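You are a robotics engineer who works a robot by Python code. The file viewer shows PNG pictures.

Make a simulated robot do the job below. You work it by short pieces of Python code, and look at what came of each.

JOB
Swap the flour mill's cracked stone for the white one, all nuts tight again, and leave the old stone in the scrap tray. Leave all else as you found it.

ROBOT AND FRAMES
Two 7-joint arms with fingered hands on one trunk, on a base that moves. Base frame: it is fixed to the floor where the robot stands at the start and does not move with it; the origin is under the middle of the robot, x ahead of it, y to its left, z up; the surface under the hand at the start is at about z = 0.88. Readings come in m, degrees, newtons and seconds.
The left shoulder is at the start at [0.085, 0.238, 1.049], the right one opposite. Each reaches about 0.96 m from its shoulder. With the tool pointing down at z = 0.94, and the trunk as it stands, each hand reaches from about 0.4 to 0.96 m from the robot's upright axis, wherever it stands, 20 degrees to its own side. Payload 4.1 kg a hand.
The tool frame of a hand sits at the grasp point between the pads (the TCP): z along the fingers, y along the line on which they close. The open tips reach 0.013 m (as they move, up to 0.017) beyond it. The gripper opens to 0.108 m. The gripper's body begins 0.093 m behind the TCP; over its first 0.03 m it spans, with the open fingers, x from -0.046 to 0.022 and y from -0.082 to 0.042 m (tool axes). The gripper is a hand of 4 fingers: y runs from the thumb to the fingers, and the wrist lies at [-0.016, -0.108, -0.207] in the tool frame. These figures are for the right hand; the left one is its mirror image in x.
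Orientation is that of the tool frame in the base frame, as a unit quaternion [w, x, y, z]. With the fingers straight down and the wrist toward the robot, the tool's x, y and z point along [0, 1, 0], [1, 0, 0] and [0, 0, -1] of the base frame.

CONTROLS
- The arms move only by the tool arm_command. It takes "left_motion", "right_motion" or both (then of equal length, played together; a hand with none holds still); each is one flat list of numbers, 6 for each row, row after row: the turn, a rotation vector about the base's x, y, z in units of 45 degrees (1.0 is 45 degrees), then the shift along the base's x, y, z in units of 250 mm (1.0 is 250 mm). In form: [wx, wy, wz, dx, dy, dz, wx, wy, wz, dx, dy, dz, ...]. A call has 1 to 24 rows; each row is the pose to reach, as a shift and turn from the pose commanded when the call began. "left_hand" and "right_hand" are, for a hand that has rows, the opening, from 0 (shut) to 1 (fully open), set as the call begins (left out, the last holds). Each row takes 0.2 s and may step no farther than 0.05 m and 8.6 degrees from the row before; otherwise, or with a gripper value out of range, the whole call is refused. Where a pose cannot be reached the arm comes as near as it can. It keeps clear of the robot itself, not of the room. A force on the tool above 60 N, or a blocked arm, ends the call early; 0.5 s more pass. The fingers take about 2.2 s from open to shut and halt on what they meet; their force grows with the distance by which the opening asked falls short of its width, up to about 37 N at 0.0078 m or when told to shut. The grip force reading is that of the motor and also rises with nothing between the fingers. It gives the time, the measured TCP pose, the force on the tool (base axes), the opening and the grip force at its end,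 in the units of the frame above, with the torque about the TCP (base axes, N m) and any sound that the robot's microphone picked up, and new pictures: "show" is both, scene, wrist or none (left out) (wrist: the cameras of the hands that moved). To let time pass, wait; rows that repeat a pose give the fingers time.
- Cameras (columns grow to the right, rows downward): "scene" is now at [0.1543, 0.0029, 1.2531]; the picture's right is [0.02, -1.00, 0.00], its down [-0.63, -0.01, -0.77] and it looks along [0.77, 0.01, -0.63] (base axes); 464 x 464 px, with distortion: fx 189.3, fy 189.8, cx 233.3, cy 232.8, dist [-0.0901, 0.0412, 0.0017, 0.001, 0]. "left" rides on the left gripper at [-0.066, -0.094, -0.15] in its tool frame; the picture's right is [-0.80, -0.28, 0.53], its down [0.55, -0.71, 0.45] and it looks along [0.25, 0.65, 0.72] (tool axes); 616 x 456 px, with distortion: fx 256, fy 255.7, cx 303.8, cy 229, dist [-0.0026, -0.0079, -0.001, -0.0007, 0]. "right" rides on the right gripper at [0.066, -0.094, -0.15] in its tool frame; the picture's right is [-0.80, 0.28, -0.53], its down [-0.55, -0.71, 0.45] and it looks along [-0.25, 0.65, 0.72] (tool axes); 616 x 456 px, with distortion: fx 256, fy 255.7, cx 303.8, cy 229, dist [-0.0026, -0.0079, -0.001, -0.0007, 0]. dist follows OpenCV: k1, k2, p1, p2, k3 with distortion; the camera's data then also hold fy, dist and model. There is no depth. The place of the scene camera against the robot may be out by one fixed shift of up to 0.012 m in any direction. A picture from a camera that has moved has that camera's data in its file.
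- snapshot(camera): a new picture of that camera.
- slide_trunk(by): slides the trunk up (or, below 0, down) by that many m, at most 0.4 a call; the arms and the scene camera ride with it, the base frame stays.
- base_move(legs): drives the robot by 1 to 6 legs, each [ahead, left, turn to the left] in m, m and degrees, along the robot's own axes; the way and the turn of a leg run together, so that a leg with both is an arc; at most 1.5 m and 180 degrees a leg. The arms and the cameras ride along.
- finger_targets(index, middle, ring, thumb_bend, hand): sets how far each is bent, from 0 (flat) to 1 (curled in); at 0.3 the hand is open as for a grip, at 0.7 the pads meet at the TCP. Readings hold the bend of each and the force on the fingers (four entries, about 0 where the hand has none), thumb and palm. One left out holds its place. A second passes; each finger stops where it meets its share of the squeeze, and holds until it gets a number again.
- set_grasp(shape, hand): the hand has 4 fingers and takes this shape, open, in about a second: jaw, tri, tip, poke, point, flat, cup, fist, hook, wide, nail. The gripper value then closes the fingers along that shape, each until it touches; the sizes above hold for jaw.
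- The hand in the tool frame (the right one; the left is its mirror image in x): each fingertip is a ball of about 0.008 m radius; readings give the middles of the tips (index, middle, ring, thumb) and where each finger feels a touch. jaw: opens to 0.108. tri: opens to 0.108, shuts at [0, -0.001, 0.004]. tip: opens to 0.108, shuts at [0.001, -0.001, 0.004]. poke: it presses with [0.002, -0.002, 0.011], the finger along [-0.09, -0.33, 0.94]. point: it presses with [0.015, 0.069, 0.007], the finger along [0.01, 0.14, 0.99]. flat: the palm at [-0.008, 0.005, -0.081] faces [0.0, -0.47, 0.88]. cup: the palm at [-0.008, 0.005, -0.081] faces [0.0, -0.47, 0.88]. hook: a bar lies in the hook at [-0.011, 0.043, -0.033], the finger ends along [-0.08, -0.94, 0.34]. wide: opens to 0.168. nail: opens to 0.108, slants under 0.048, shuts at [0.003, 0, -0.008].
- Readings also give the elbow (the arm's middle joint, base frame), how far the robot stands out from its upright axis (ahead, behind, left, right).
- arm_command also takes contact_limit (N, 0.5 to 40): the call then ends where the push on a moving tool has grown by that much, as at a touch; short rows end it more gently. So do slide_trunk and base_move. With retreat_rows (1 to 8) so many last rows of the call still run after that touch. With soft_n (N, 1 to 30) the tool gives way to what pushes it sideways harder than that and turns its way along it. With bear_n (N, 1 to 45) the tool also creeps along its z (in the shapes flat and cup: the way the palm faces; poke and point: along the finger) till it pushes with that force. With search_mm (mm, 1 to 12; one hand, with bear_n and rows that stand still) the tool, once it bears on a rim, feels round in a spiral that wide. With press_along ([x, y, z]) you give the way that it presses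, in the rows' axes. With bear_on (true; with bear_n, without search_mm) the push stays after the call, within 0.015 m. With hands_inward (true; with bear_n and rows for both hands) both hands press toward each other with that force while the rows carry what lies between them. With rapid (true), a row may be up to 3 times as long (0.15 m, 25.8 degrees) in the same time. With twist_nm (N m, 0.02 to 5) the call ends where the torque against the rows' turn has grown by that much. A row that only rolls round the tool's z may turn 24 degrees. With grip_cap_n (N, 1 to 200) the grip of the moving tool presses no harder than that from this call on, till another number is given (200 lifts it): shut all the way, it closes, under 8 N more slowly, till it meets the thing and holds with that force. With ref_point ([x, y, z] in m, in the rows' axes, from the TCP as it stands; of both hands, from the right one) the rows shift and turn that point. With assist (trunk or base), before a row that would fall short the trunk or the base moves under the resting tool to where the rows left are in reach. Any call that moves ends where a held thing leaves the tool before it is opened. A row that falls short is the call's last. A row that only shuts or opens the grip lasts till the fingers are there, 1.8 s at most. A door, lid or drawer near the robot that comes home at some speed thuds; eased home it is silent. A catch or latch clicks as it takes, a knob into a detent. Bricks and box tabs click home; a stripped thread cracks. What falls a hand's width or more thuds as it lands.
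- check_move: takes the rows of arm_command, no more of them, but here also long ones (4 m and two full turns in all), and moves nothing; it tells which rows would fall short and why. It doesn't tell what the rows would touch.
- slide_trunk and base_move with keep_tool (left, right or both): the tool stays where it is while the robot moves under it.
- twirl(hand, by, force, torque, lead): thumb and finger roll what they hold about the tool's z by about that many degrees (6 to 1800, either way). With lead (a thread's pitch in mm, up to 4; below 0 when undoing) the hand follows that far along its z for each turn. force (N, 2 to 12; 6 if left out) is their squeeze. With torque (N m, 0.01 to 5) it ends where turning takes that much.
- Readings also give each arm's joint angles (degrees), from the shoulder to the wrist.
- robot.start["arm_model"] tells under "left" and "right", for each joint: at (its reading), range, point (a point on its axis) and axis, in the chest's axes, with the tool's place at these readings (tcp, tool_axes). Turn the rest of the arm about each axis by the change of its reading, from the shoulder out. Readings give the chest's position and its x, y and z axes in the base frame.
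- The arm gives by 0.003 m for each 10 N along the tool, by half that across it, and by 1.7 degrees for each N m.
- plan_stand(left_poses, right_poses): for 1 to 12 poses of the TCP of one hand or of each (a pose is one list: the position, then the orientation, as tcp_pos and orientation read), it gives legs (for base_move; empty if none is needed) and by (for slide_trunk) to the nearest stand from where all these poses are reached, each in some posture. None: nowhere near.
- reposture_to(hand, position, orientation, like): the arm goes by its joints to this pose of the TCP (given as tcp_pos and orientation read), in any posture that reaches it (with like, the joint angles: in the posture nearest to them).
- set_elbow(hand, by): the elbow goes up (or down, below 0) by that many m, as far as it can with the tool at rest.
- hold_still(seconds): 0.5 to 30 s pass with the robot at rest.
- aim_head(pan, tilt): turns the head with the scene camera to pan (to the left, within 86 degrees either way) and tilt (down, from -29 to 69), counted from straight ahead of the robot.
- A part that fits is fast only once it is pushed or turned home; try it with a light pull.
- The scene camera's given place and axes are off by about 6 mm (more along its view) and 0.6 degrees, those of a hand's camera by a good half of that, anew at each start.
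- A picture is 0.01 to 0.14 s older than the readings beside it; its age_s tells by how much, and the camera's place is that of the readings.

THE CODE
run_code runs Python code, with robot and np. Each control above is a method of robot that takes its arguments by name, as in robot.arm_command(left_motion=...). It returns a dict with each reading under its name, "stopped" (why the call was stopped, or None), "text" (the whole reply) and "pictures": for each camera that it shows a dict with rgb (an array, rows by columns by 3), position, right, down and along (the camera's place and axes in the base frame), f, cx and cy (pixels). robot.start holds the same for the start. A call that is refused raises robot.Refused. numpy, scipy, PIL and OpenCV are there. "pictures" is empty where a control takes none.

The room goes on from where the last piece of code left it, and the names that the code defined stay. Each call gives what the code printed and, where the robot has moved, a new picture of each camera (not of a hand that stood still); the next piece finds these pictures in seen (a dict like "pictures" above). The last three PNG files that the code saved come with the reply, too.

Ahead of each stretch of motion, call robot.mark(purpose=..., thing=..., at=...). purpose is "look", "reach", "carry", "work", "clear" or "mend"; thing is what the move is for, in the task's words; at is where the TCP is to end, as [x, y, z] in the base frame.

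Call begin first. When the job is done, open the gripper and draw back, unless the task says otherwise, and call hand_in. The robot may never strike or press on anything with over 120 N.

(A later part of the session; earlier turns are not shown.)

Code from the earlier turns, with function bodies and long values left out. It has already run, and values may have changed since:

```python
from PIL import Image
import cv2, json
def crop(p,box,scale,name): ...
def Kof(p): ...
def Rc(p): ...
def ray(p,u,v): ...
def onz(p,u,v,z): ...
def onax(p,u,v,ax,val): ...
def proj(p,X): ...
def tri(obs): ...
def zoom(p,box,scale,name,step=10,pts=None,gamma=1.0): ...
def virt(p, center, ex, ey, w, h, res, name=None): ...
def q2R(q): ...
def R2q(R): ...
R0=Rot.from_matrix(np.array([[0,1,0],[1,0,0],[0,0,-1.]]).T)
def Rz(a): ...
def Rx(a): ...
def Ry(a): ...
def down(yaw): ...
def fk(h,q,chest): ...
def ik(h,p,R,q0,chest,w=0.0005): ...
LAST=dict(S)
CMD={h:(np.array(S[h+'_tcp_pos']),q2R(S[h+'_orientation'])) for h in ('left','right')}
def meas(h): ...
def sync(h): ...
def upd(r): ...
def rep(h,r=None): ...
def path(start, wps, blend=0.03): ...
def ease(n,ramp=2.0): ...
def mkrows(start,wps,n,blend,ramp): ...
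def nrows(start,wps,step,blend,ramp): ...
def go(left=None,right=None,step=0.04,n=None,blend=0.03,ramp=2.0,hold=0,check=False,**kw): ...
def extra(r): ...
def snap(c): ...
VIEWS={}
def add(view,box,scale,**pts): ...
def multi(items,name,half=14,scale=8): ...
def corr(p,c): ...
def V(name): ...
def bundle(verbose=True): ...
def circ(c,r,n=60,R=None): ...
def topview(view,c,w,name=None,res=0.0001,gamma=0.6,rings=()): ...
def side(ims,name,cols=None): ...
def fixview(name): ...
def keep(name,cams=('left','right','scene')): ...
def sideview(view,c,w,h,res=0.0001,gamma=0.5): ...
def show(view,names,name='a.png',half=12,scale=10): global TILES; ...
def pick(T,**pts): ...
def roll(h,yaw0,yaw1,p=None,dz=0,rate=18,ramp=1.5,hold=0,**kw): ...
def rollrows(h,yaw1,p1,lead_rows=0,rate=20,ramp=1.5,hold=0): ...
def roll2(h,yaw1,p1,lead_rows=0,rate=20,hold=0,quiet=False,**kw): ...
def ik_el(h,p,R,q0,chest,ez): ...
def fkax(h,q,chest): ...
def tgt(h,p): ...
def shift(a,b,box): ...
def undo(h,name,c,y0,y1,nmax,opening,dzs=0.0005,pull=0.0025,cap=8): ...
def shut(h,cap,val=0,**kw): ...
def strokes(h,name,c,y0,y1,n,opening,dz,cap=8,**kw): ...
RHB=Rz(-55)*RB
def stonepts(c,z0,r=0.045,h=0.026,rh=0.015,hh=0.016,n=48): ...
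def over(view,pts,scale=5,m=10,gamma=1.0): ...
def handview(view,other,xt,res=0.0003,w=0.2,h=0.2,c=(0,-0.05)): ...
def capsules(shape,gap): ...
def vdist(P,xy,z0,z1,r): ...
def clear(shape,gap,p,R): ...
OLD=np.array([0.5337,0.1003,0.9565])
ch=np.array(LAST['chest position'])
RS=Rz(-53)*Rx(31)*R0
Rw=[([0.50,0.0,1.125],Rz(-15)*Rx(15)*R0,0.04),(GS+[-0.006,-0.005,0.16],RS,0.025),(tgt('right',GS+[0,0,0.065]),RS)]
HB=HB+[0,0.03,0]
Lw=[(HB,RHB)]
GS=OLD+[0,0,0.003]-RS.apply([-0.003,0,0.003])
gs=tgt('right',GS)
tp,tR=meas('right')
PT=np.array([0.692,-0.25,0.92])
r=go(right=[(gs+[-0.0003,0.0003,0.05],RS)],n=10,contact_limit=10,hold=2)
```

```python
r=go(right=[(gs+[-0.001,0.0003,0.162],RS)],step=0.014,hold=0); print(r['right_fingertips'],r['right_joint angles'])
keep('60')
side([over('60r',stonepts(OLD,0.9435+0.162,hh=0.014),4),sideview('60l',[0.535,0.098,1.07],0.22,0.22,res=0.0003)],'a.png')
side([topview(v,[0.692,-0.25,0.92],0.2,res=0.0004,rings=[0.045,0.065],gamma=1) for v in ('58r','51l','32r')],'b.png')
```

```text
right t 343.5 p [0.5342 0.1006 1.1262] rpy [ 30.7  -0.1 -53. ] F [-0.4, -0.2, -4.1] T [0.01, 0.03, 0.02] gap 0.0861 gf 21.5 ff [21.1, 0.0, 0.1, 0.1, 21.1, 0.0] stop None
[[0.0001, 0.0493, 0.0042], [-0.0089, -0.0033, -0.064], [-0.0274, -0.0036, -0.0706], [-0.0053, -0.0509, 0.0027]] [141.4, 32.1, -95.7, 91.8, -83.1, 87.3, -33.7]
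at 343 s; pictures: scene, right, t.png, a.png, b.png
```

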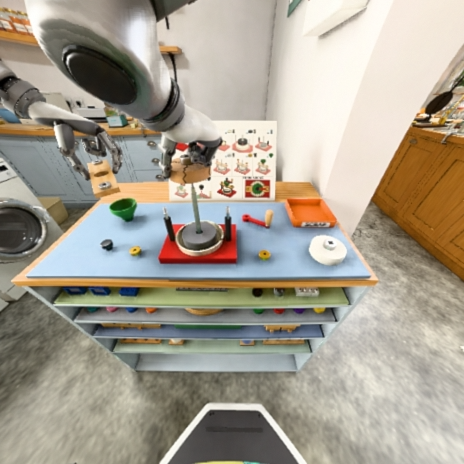

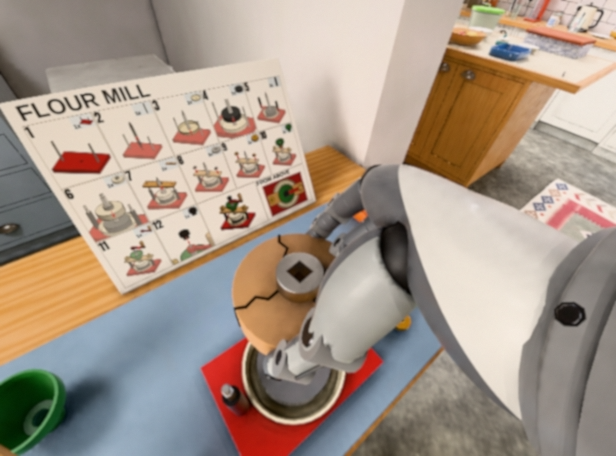

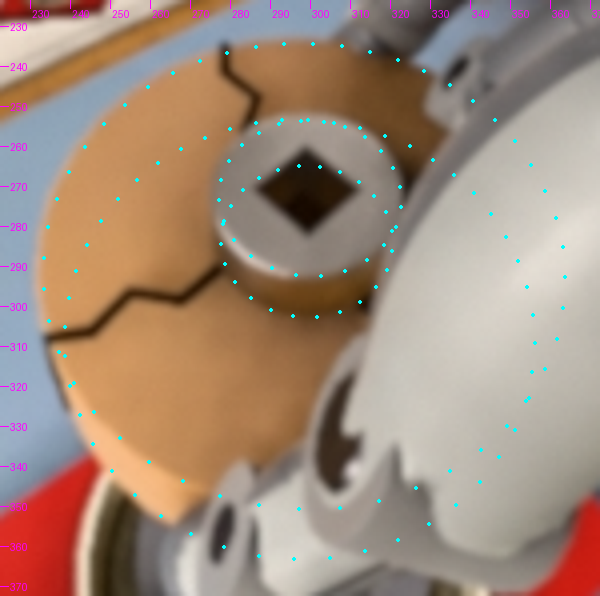

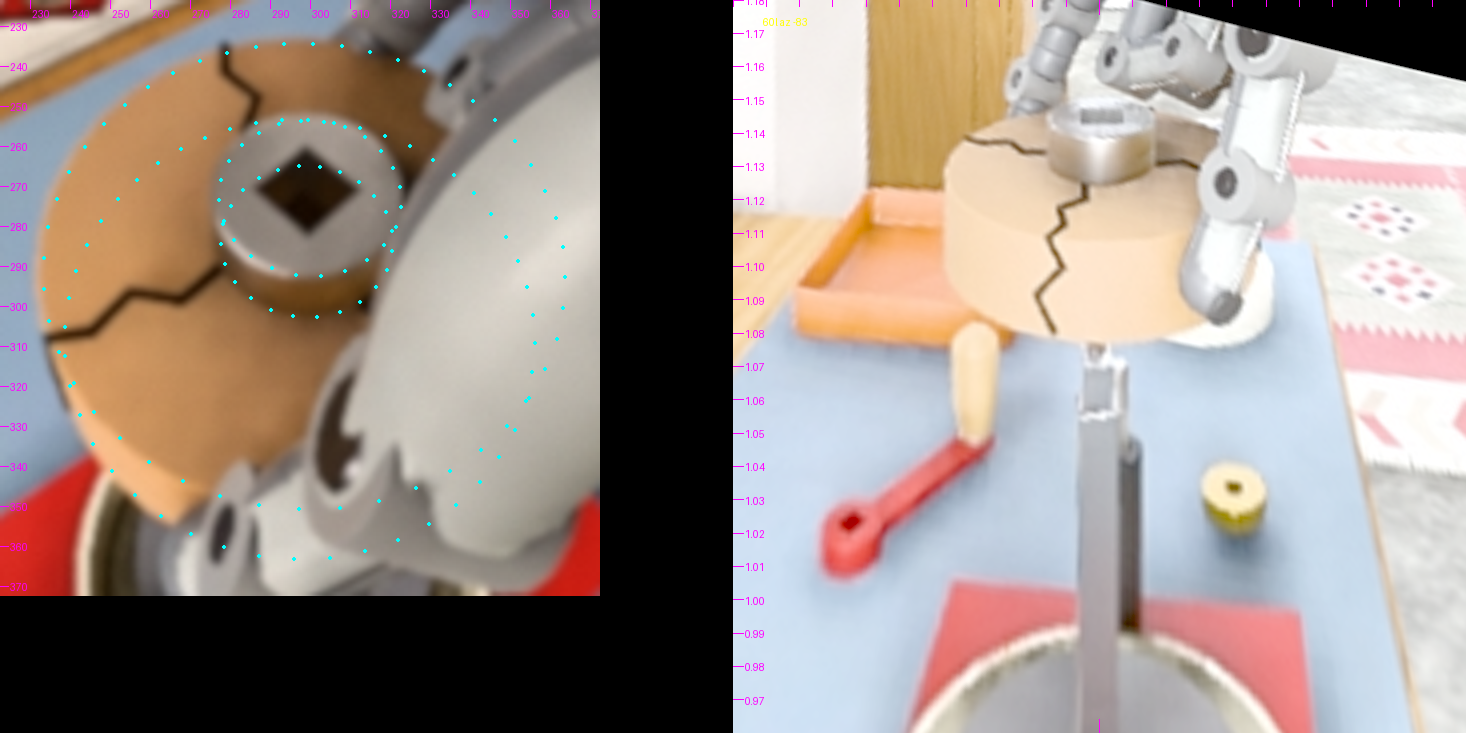

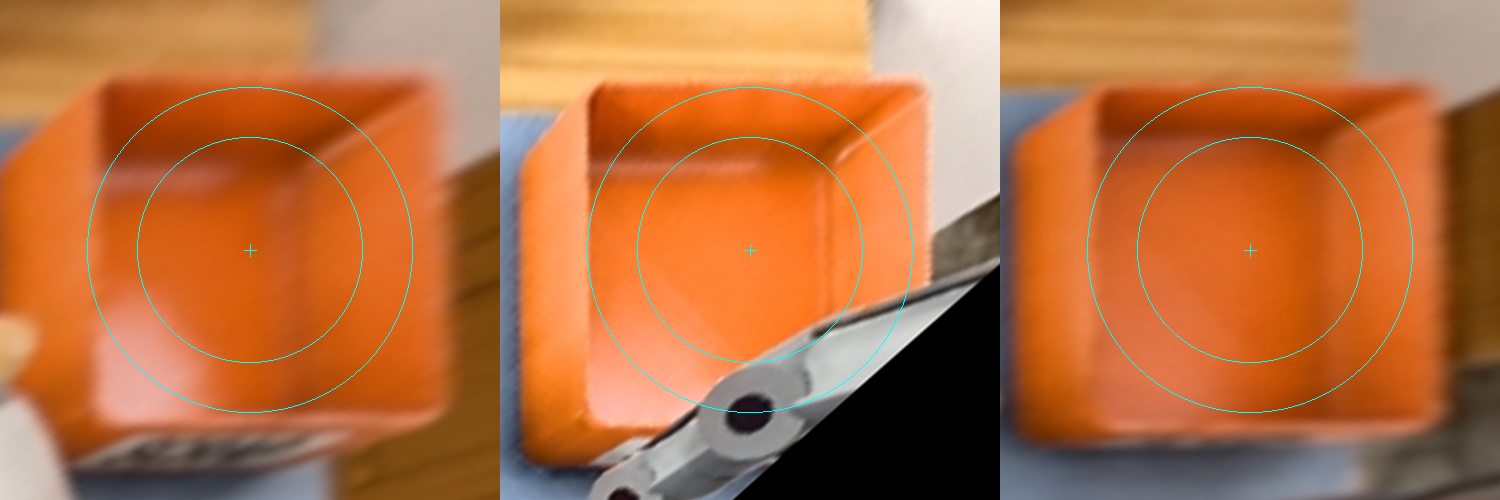

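```python
RT=Rz(-45)*Rx(31)*R0
PT=np.array([0.690,-0.254,0.916])
Rw=[([0.59,-0.04,1.13],Rz(-50)*Rx(31)*R0,0.05),([0.688,-0.25,1.05],RT,0.05),(tgt('right',PT+[0,0,0.04]),RT)]
go(right=Rw,check=True,step=0.035)
r=go(right=Rw,step=0.035); print(r['right_fingertips'],r['right_joint angles'],r['right_elbow'])
keep('61')
side([topview('61r',[0.690,-0.254,0.919],0.2,res=0.0003,rings=[0.045,0.066],gamma=1),sideview('61l',[0.69,-0.254,0.95],0.22,0.2,res=0.0003)],'b.png')
```

```text
16 rows: every row is in reach
right fingertips at the last pose, as now bent (base frame): [[0.726, -0.287, 0.952], [0.659, -0.28, 1.006], [0.645, -0.292, 1.002], [0.652, -0.22, 0.95]]
right t 347.9 p [ 0.6906 -0.2522  0.9565] rpy [ 30.8  -0.1 -45.4] F [-0.4, 0.1, -4.8] T [0.03, -0.04, 0.01] gap 0.0859 gf 21.9 ff [20.8, 0.0, 0.0, 0.1, 20.6, 0.0] stop None
[[0.0001, 0.0493, 0.0042], [-0.0089, -0.0033, -0.064], [-0.0274, -0.0036, -0.0706], [-0.0053, -0.0509, 0.0027]] [113.8, 73.0, -108.3, 104.7, -112.1, 55.9, -58.6] [0.3105, -0.4925, 1.2417]
at 348 s; pictures: scene, right, b.png
```

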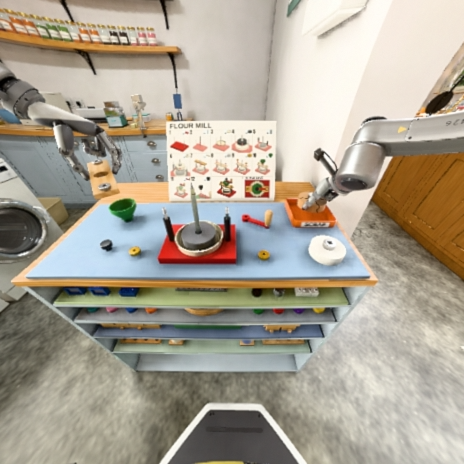

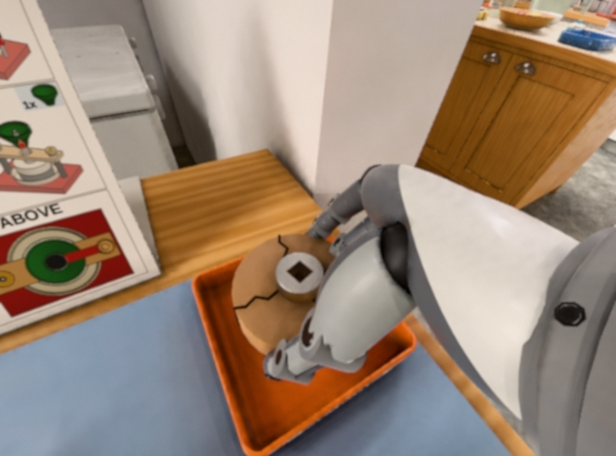

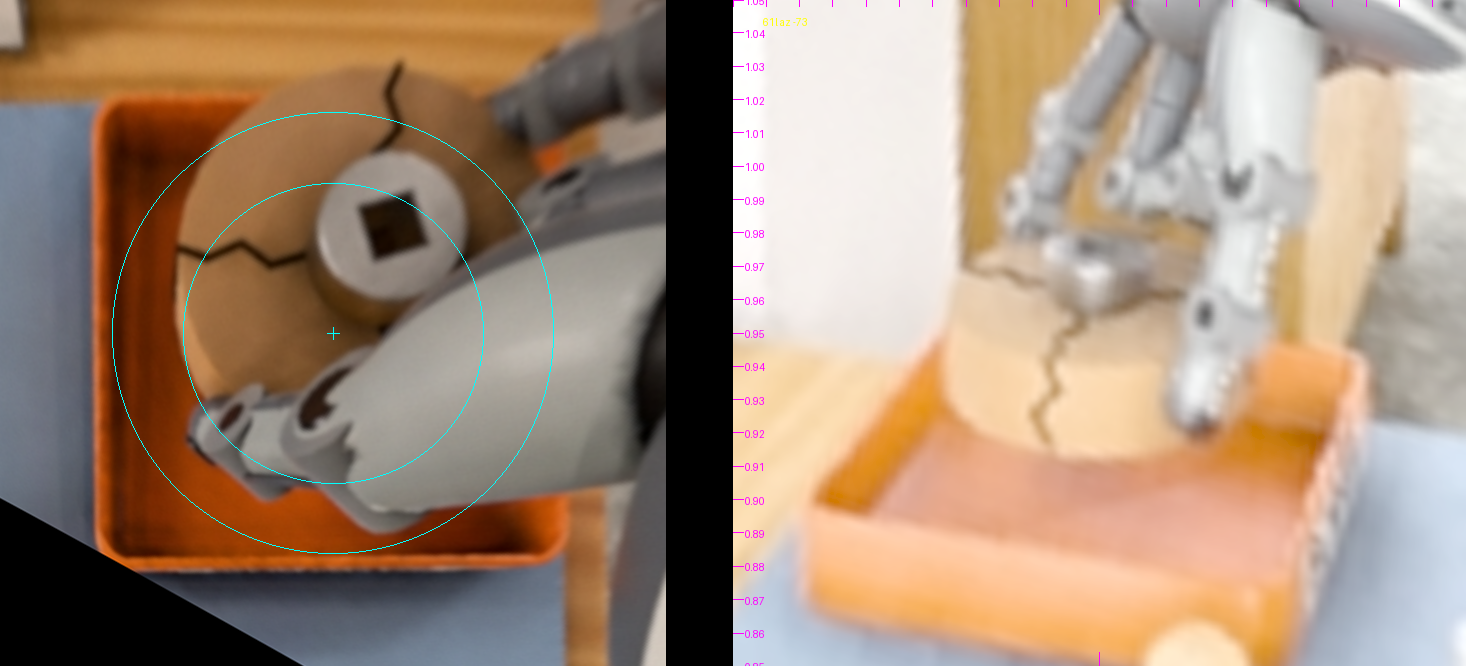

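```python
p=CMD['right'][0]
r=go(right=[(p+[0,0,-0.028],RT)],step=0.015)
r=go(right=[(p+[0,0,-0.048],RT)],n=6,ramp=1,contact_limit=5,hold=0); print(r['right_fingertips'])
keep('62')
WH=np.array([0.5096,-0.2497,0.9325])
side([topview(v,WH,0.04,rings=[0.015],gamma=1.5) for v in ('42r','27l','58r','25l')]+[topview(v,[0.534,0.101,1.0585],0.04,gamma=1.0) for v in ('56r','58r','59r','62l')],'b.png',4)
```

```text
right t 348.8 p [ 0.6903 -0.2537  0.9281] rpy [ 30.7   0.  -45.4] F [0.5, -0.2, -5.5] T [0.03, -0.03, 0.01] gap 0.0859 gf 21.8 ff [20.2, 0.0, 0.0, 0.1, 20.4, 0.1] stop None
right t 350.5 p [ 0.6907 -0.2533  0.9168] rpy [ 30.7   0.  -45.4] F [0.0, 0.2, -2.5] T [0.03, 0.05, 0.0] gap 0.0858 gf 22.2 ff [20.9, 0.0, 0.0, 0.0, 20.6, 0.0] stop stopped in row 6 (right hand): the force on the tool changed by as much as was asked; the commanded pose now lies on the row's line, as far along as the tool got
[[0.0008, 0.0497, 0.0043], [-0.0089, -0.0033, -0.064], [-0.0274, -0.0036, -0.0706], [-0.0055, -0.0506, 0.0035]]
at 350 s; pictures: scene, right, b.png
```

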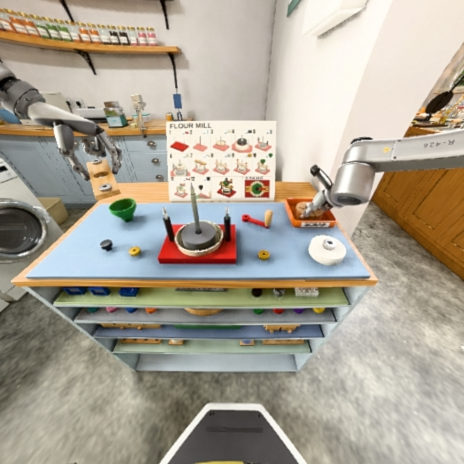

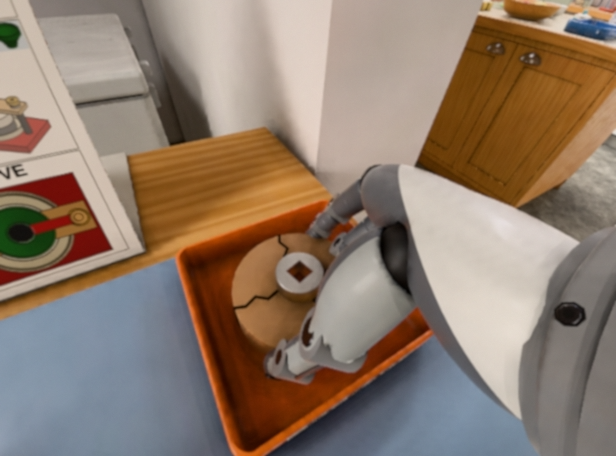

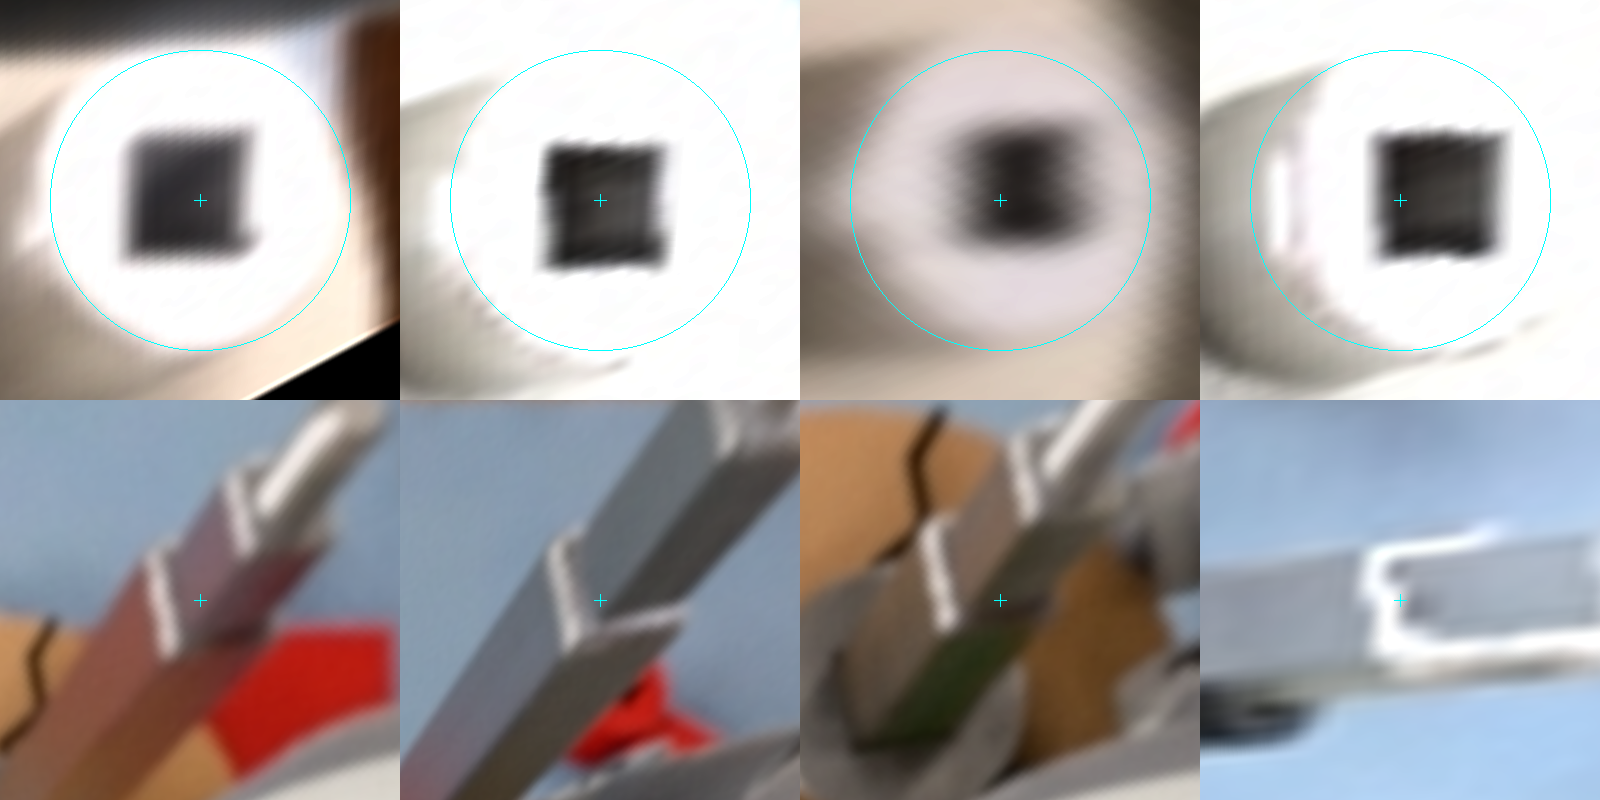

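```python
robot.mark(purpose='clear',thing='cracked stone',at=[0.68,-0.254,0.99])
r=upd(robot.arm_command(right_motion=[0.]*6,right_hand=0.98)); rep('right')
RW=Rz(-65)*Rx(31)*R0
WC=np.array([0.5096,-0.2492,0.8925+0.013])
GW=WC+[0,0,0.003]-RW.apply([-0.003,0,0.003]); print(GW)
p=CMD['right'][0]
Rw=[(p+[0,0,0.07],RT,0.03),(GW+[0.02,0,0.085],RW,0.03),(tgt('right',GW+[0,0,0.045]),RW)]
go(right=Rw+[(tgt('right',GW),RW)],check=True)
print(ik('right',GW,RW,np.array(LAST['right_joint angles']),ch))
```

```text
right t 352.2 p [ 0.6909 -0.2528  0.9169] rpy [ 30.8  -0.1 -45.4] F [-0.2, 0.5, 0.2] T [-0.02, -0.05, -0.02] gap 0.1012 gf 0.0 ff [0.0, 0.0, 0.0, 0.1, 0.1, 0.0] stop None
[ 0.5105 -0.2488  0.9126]
10 rows: every row is in reach
right fingertips at the last pose, as now bent (base frame): [[0.537, -0.303, 0.909], [0.477, -0.26, 0.951], [0.457, -0.265, 0.949], [0.479, -0.196, 0.906]]
(array([ 116.8267,   71.8987, -108.5074,  137.0125, -116.9189,   85.2572,  -14.6529]), np.float64(8.198908850812421e-05))
at 352 s; pictures: scene, right
```

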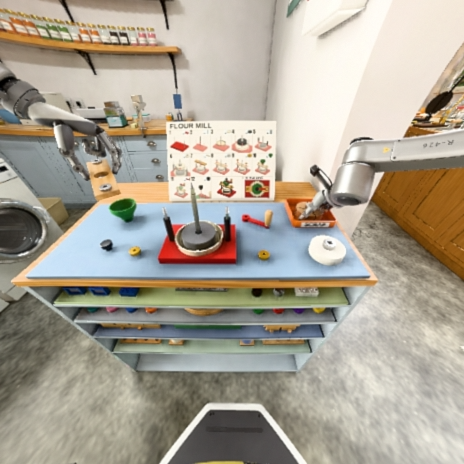

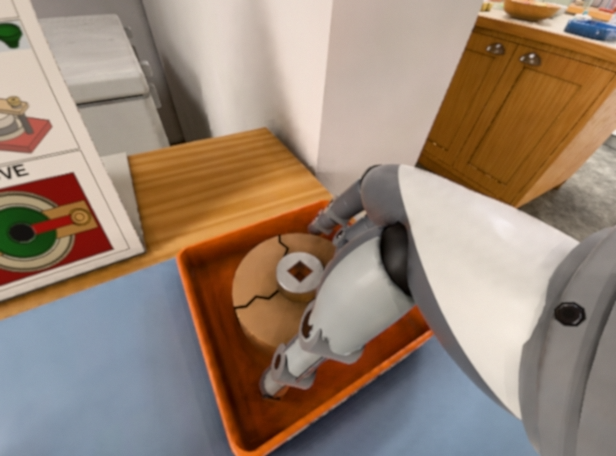

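```python
robot.mark(purpose='reach',thing='white stone',at=[float(x) for x in GW])
r=go(right=Rw,right_hand=0.98); print(r['right_joint angles'],r['right_fingertips'])
keep('63')
tp,tR=meas('right')
side([over('63r',np.vstack([stonepts(WC,0.8925,hh=0.014),tp+tR.apply(LAST['right_fingertips'])[[0,3]]]),4,gamma=1.5),topview('63r',[WC[0],WC[1],0.9325],0.05,rings=[0.015],gamma=1.5)],'a.png')
```

```text
right t 354.5 p [ 0.5084 -0.2488  0.9569] rpy [ 31.7  -0.1 -64.6] F [0.1, 0.1, 0.0] T [-0.01, 0.04, 0.02] gap 0.1012 gf 0.1 ff [0.0, 0.0, 0.0, 0.1, 0.0, 0.0] stop None
[123.6, 75.8, -107.9, 136.9, -111.3, 85.2, -19.9] [[-0.0006, 0.0596, 0.0027], [-0.0089, -0.0037, -0.051], [-0.0269, -0.008, -0.0604], [-0.0066, -0.0612, 0.0022]]
at 354 s; pictures: scene, right, t.png, a.png
```

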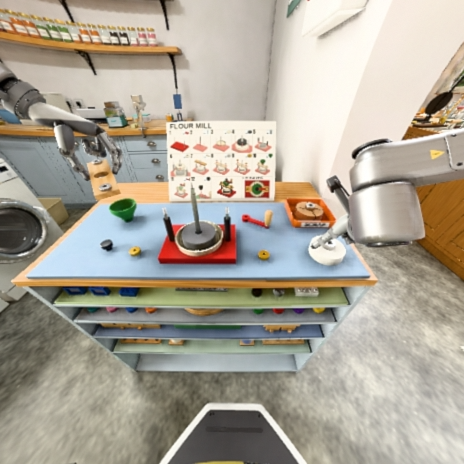

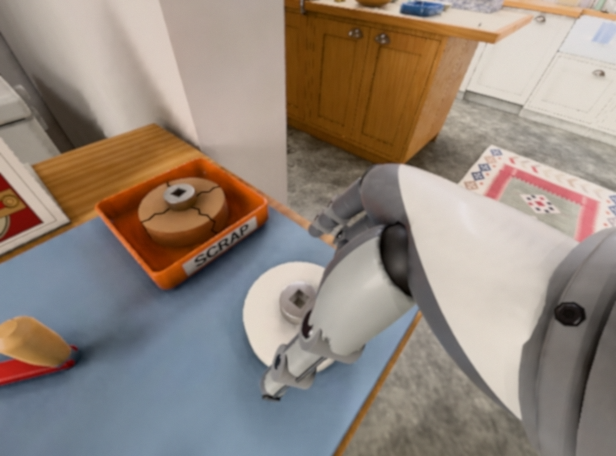

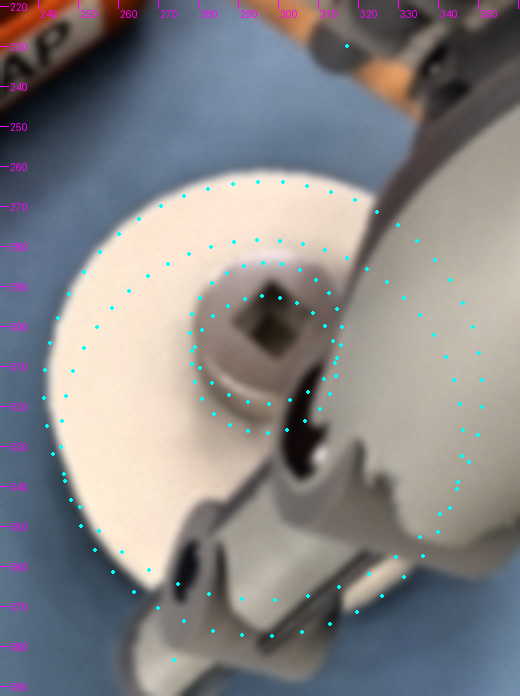

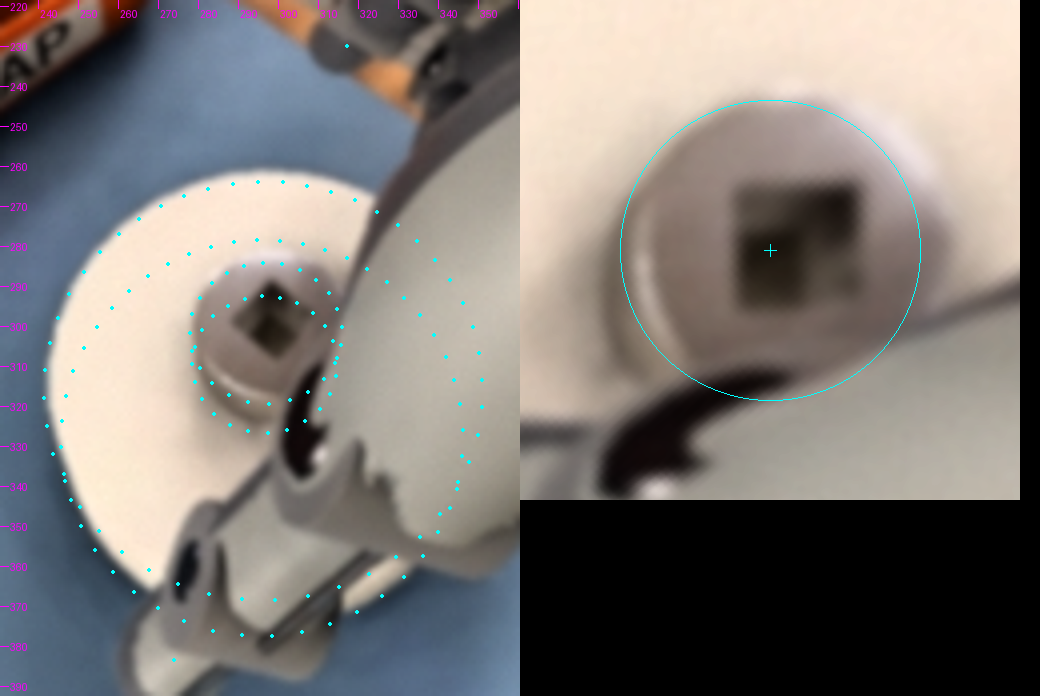

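```python
WC=np.array([0.510,-0.2518,0.9055])
GW=WC+[0,0,0.0035]-RW.apply([-0.003,0,0.003])
gw=tgt('right',GW)
r=go(right=[(gw,RW)],step=0.015); print(r['right_joint angles'])
keep('64',('right',))
def holepix(view,box=(275,250,325,300)):
    im=cv2.cvtColor(VIEWS[view]['rgb'],cv2.COLOR_RGB2GRAY); zoom(VIEWS[view],box,10,'t.png',5); return Image.open('t.png').copy()
side([holepix('58r'),holepix('60r'),holepix('64r')],'a.png')
```

```text
right t 356.0 p [ 0.5119 -0.2526  0.9133] rpy [ 31.5  -0.1 -64.7] F [-0.2, 0.0, -0.1] T [-0.03, 0.01, 0.02] gap 0.1012 gf 0.1 ff [0.0, 0.0, 0.1, 0.0, 0.0, 0.0] stop None
[117.6, 73.1, -109.2, 138.2, -117.9, 84.8, -14.4]
at 356 s; pictures: scene, right, t.png, a.png
```

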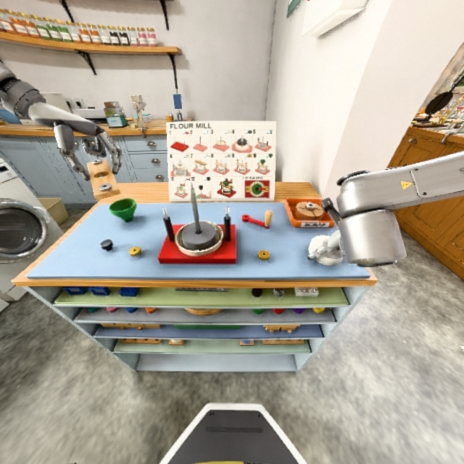

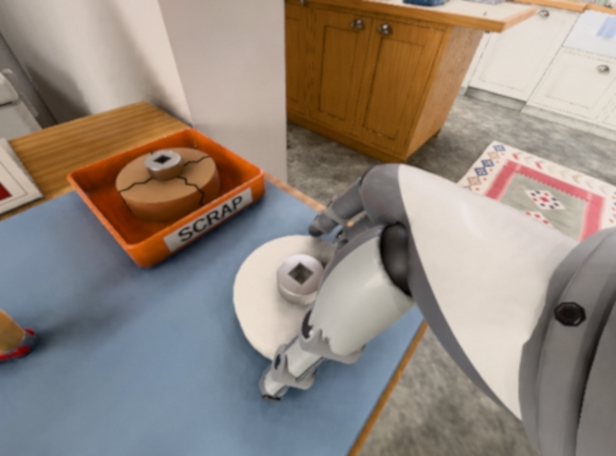

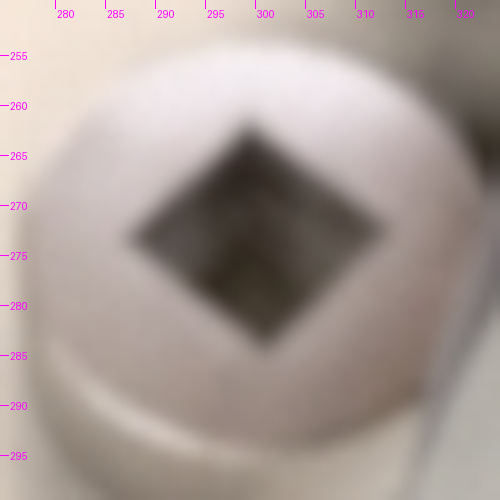

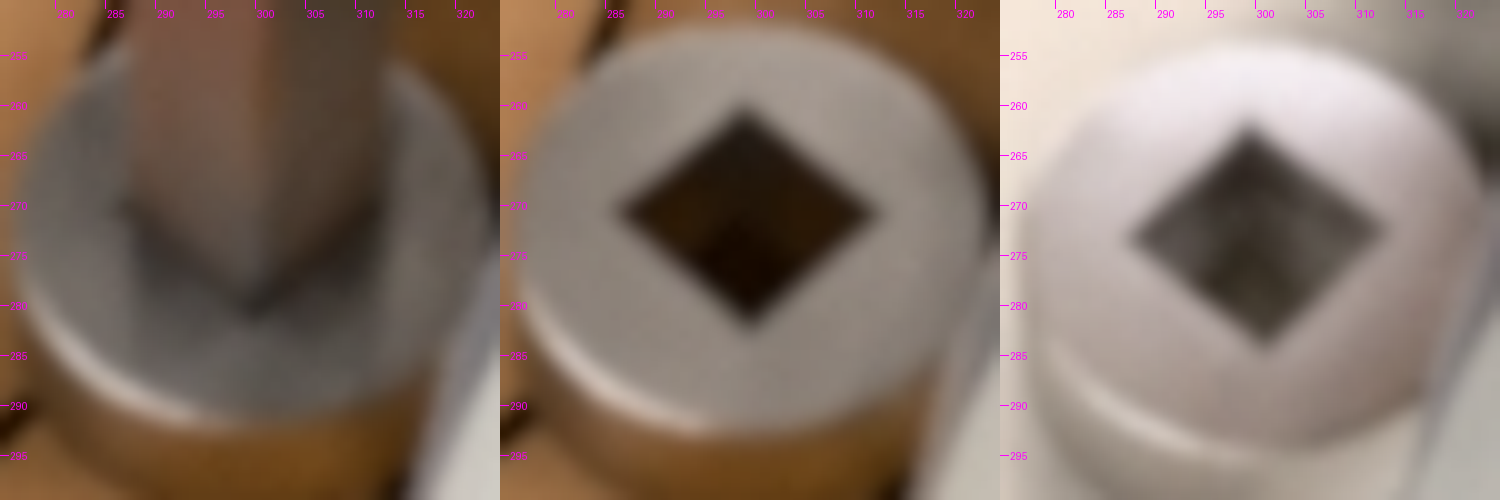

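```python
r=shut('right',22); print(r.get('right_touch'))
keep('65',('right',)); W0=meas('right')
robot.mark(purpose='carry',thing='white stone: onto the spindle',at=[0.534,0.100,0.964])
p=CMD['right'][0]
RS2=Rz(-53)*Rx(31)*R0
Rw=[(p+[0,0,0.09],RW,0.04),([0.525,-0.08,1.115],Rz(-58)*Rx(31)*R0,0.05),([0.53,0.025,1.13],RS2)]
r=go(right=Rw,step=0.033); print(r['right_fingertips'],r['right_joint angles'])
keep('66')
side([holepix('64r'),holepix('65r'),holepix('66r')],'a.png')
side([sideview(v,[0.534,0.101,1.07],0.05,0.07) for v in ('66r','66l','66s')],'b.png')
```

```text
right t 357.6 p [ 0.5123 -0.2531  0.913 ] rpy [ 31.5  -0.2 -64.7] F [-0.9, -1.4, -0.2] T [-0.03, -0.03, -0.03] gap 0.096 gf 21.7 ff [21.1, 0.1, 0.0, 0.0, 20.7, 0.1] stop None
   tips [[0.001, 0.0478, 0.0051], [-0.0086, -0.003, -0.0582], [-0.0271, -0.0066, -0.0683], [-0.0063, -0.0528, 0.0043]]
[[0.0005, 0.044, 0.0025], None, None, [-0.0041, -0.0468, -0.0085]]
right t 361.6 p [0.5312 0.0272 1.1297] rpy [ 31.4   0.1 -52.8] F [0.1, -0.7, -4.8] T [0.01, -0.03, -0.01] gap 0.0959 gf 21.5 ff [20.5, 0.0, 0.0, 0.0, 20.4, 0.0] stop None
[[0.0009, 0.0473, 0.0048], [-0.0087, -0.0025, -0.0621], [-0.0272, -0.0043, -0.0709], [-0.0055, -0.0539, 0.0037]] [138.0, 43.5, -92.5, 102.5, -87.0, 89.4, -33.6]
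at 362 s; pictures: scene, right, t.png, a.png, b.png
```

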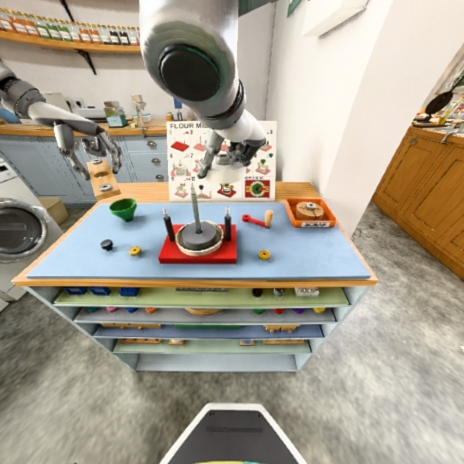

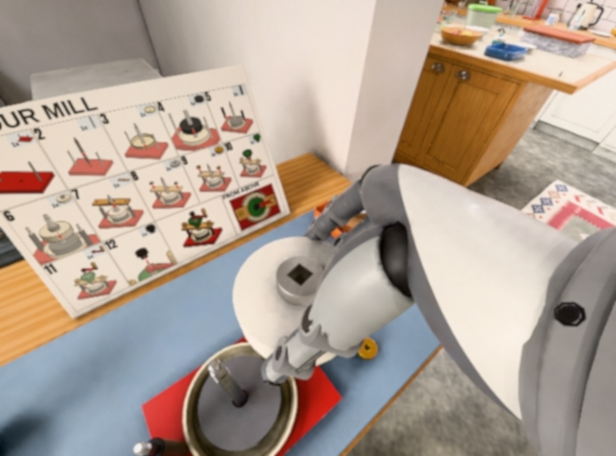

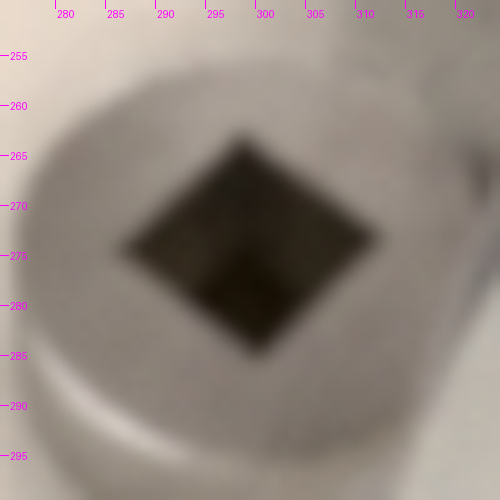

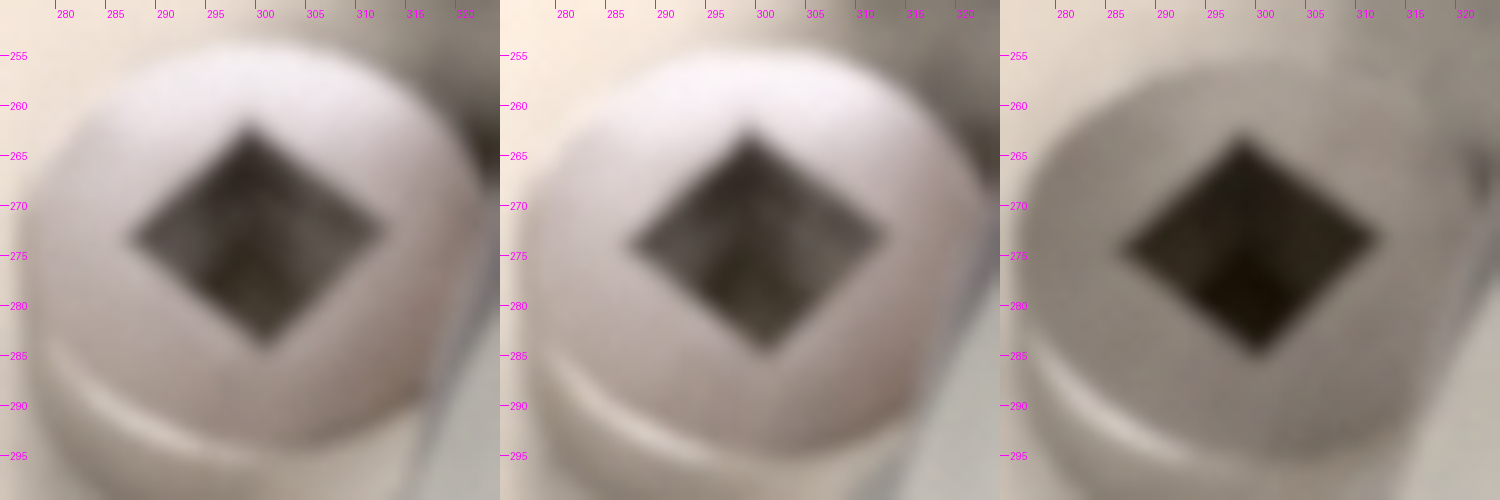

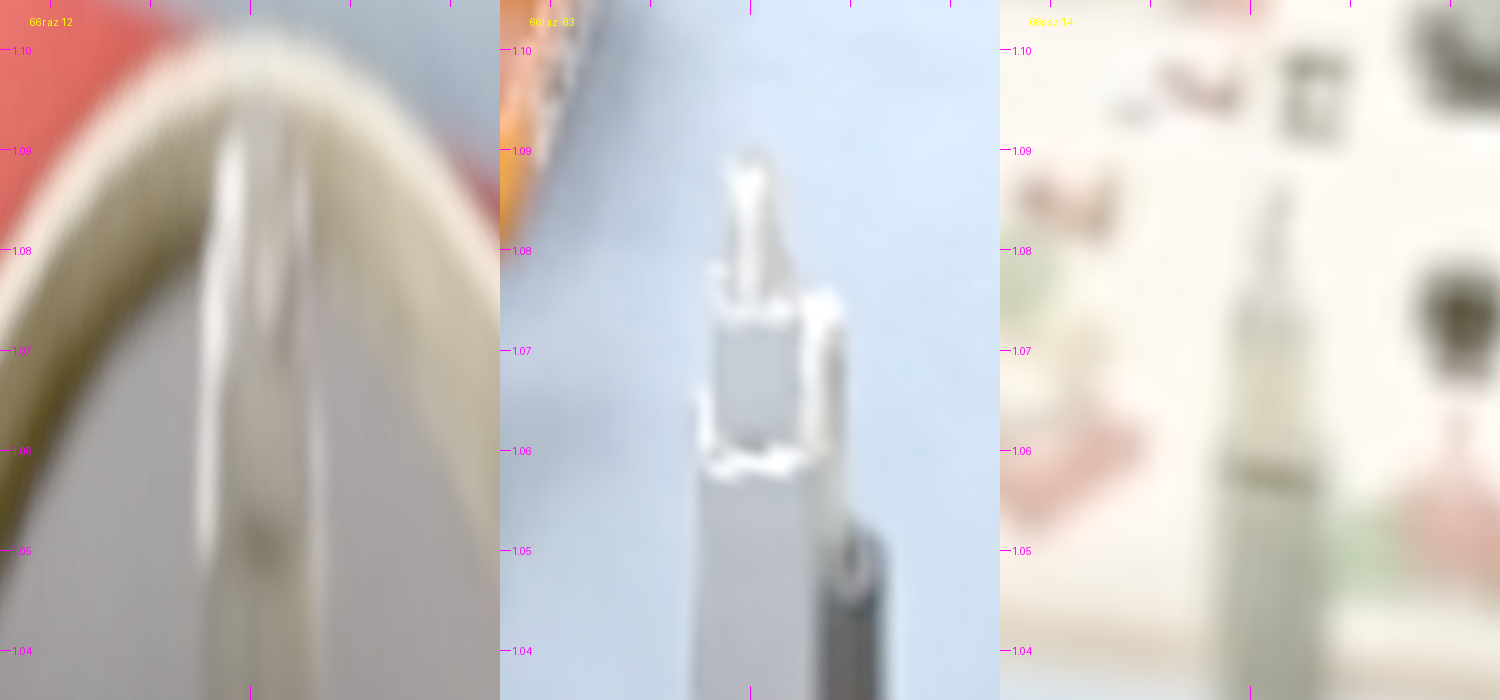

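```python
hp=onz(V('65r'),299.9,273.6,0.9325); tp,tR=VIEWS['65r']['tcp']
hole_t=tR.inv().apply(hp-tp); axis_t=tR.inv().apply([0,0,-1]); print(hp,hole_t)
c4=[onz(V('65r'),u,v,0.9325) for u,v in ((299.3,261.5),(313.8,273),(301,285.5),(286.3,274))]
print([round(np.degrees(np.arctan2(*(c4[(i+1)%4]-c4[i])[[1,0]])),1) for i in range(4)],[round(np.linalg.norm(c4[(i+1)%4]-c4[i]),4) for i in range(4)])
TIP=np.array([0.5337,0.100,1.089])
tp,tR=meas('right'); print('axis now',tR.apply(axis_t))
hb=hole_t+axis_t*0.04
want=TIP+[0,0,0.008]-tR.apply(hb); print(want)
r=go(right=[(tgt('right',want+[0,0,0.004]),RS2),(tgt('right',want),RS2)],step=0.025,blend=0.004)
keep('67')
tp,tR=meas('right'); print('hole bottom',tp+tR.apply(hb))
side([sideview('67l',[0.534,0.101,1.09],0.12,0.12,res=0.0002),sideview('67s',[0.534,0.101,1.09],0.12,0.12,res=0.0002),holepix('67r')],'b.png')
```

```text
[ 0.5106 -0.2522  0.9325] [ 0.0092 -0.0015 -0.0172]
[np.float64(178.7), np.float64(90.2), np.float64(1.0), np.float64(-87.9)] [np.float64(0.0132), np.float64(0.0126), np.float64(0.0127), np.float64(0.0131)]
axis now [-0.0045  0.0023 -1.    ]
[0.5356 0.0994 1.1175]
right t 363.3 p [0.5352 0.0978 1.1179] rpy [ 31.4   0.1 -52.8] F [0.1, -0.5, -4.4] T [0.0, -0.01, 0.02] gap 0.0959 gf 21.6 ff [21.0, 0.0, 0.0, 0.0, 20.9, 0.0] stop None
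hole bottom [0.5333 0.0984 1.0974]
at 363 s; pictures: scene, right, t.png, b.png
```

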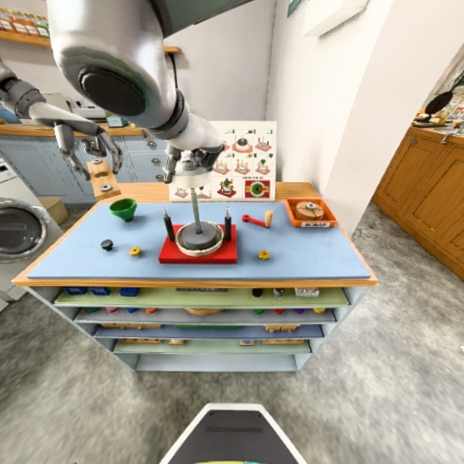

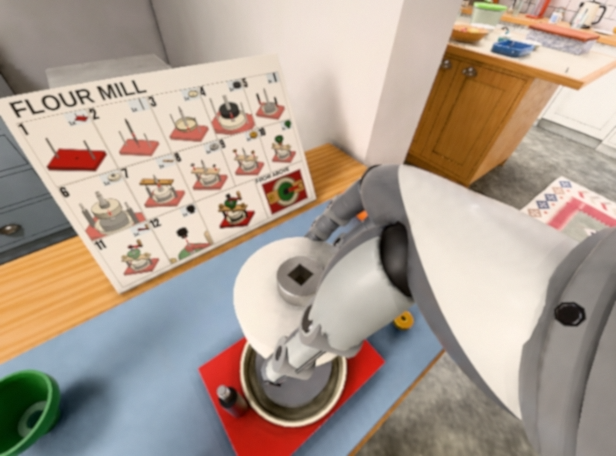

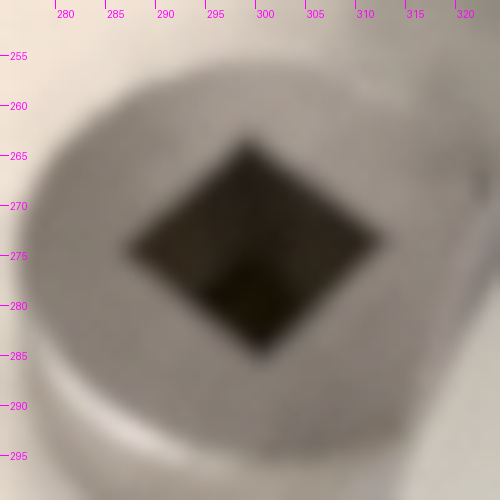

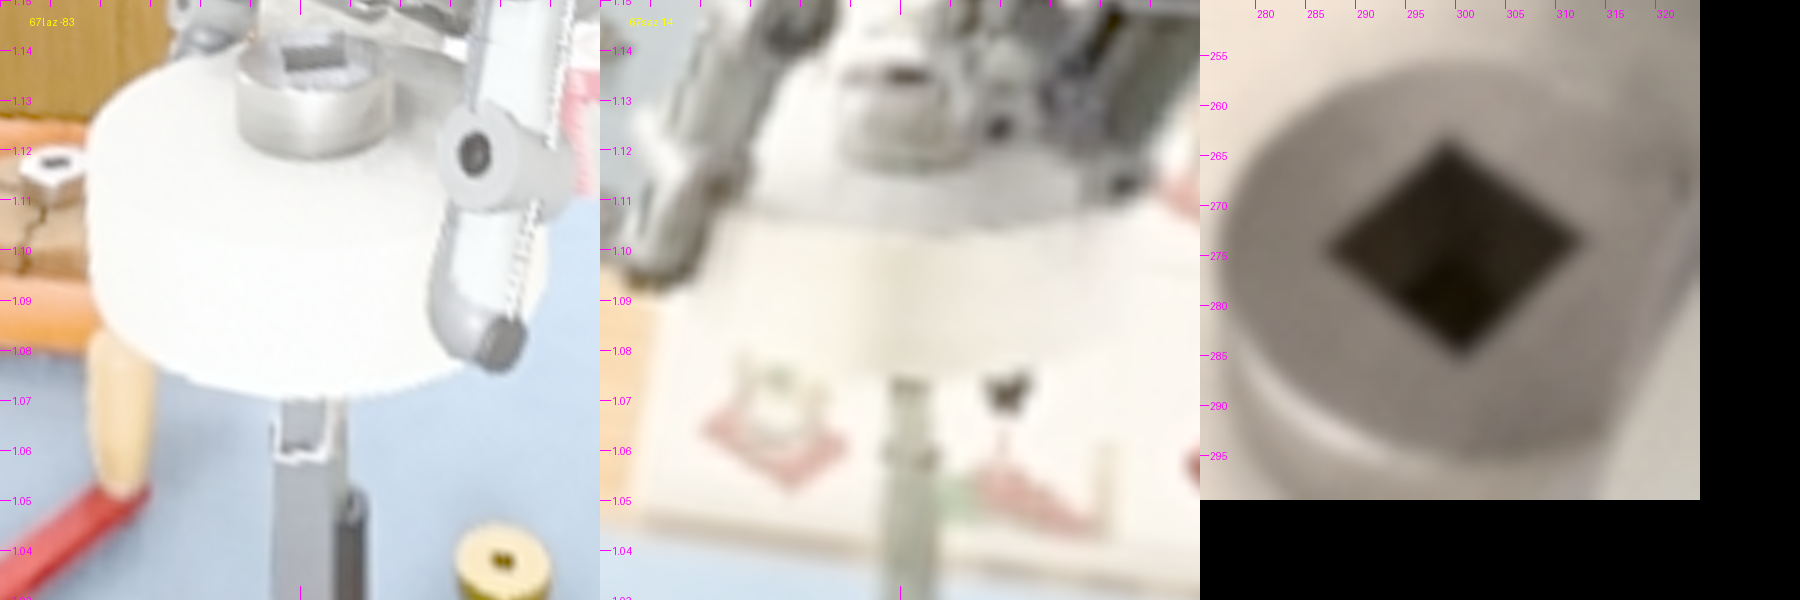

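```python
p=CMD['right'][0]+[0.002,0.0003,0]
r=go(right=[(p+[0,0,-0.004],RS2,0.002),(p+[0,0,-0.06],RS2)],n=12,ramp=1.5,contact_limit=4); print(r['right_fingertips'])
keep('68')
tp,tR=meas('right'); print('hole bottom',tp+tR.apply(hb))
side([sideview('68l',[0.534,0.101,1.06],0.12,0.12,res=0.0002),sideview('68s',[0.534,0.101,1.06],0.12,0.12,res=0.0002),holepix('68r')],'b.png')
```

```text
right t 366.5 p [0.5359 0.0967 1.0575] rpy [ 31.4   0.1 -52.8] F [0.2, 0.8, -4.6] T [-0.02, -0.03, -0.03] gap 0.0959 gf 21.8 ff [20.5, 0.0, 0.0, 0.0, 20.4, 0.0] stop None
[[0.0003, 0.0469, 0.005], [-0.0087, -0.0025, -0.0621], [-0.0272, -0.0043, -0.0709], [-0.0055, -0.0539, 0.0037]]
hole bottom [0.534  0.0973 1.037 ]
at 366 s; pictures: scene, right, t.png, b.png
```

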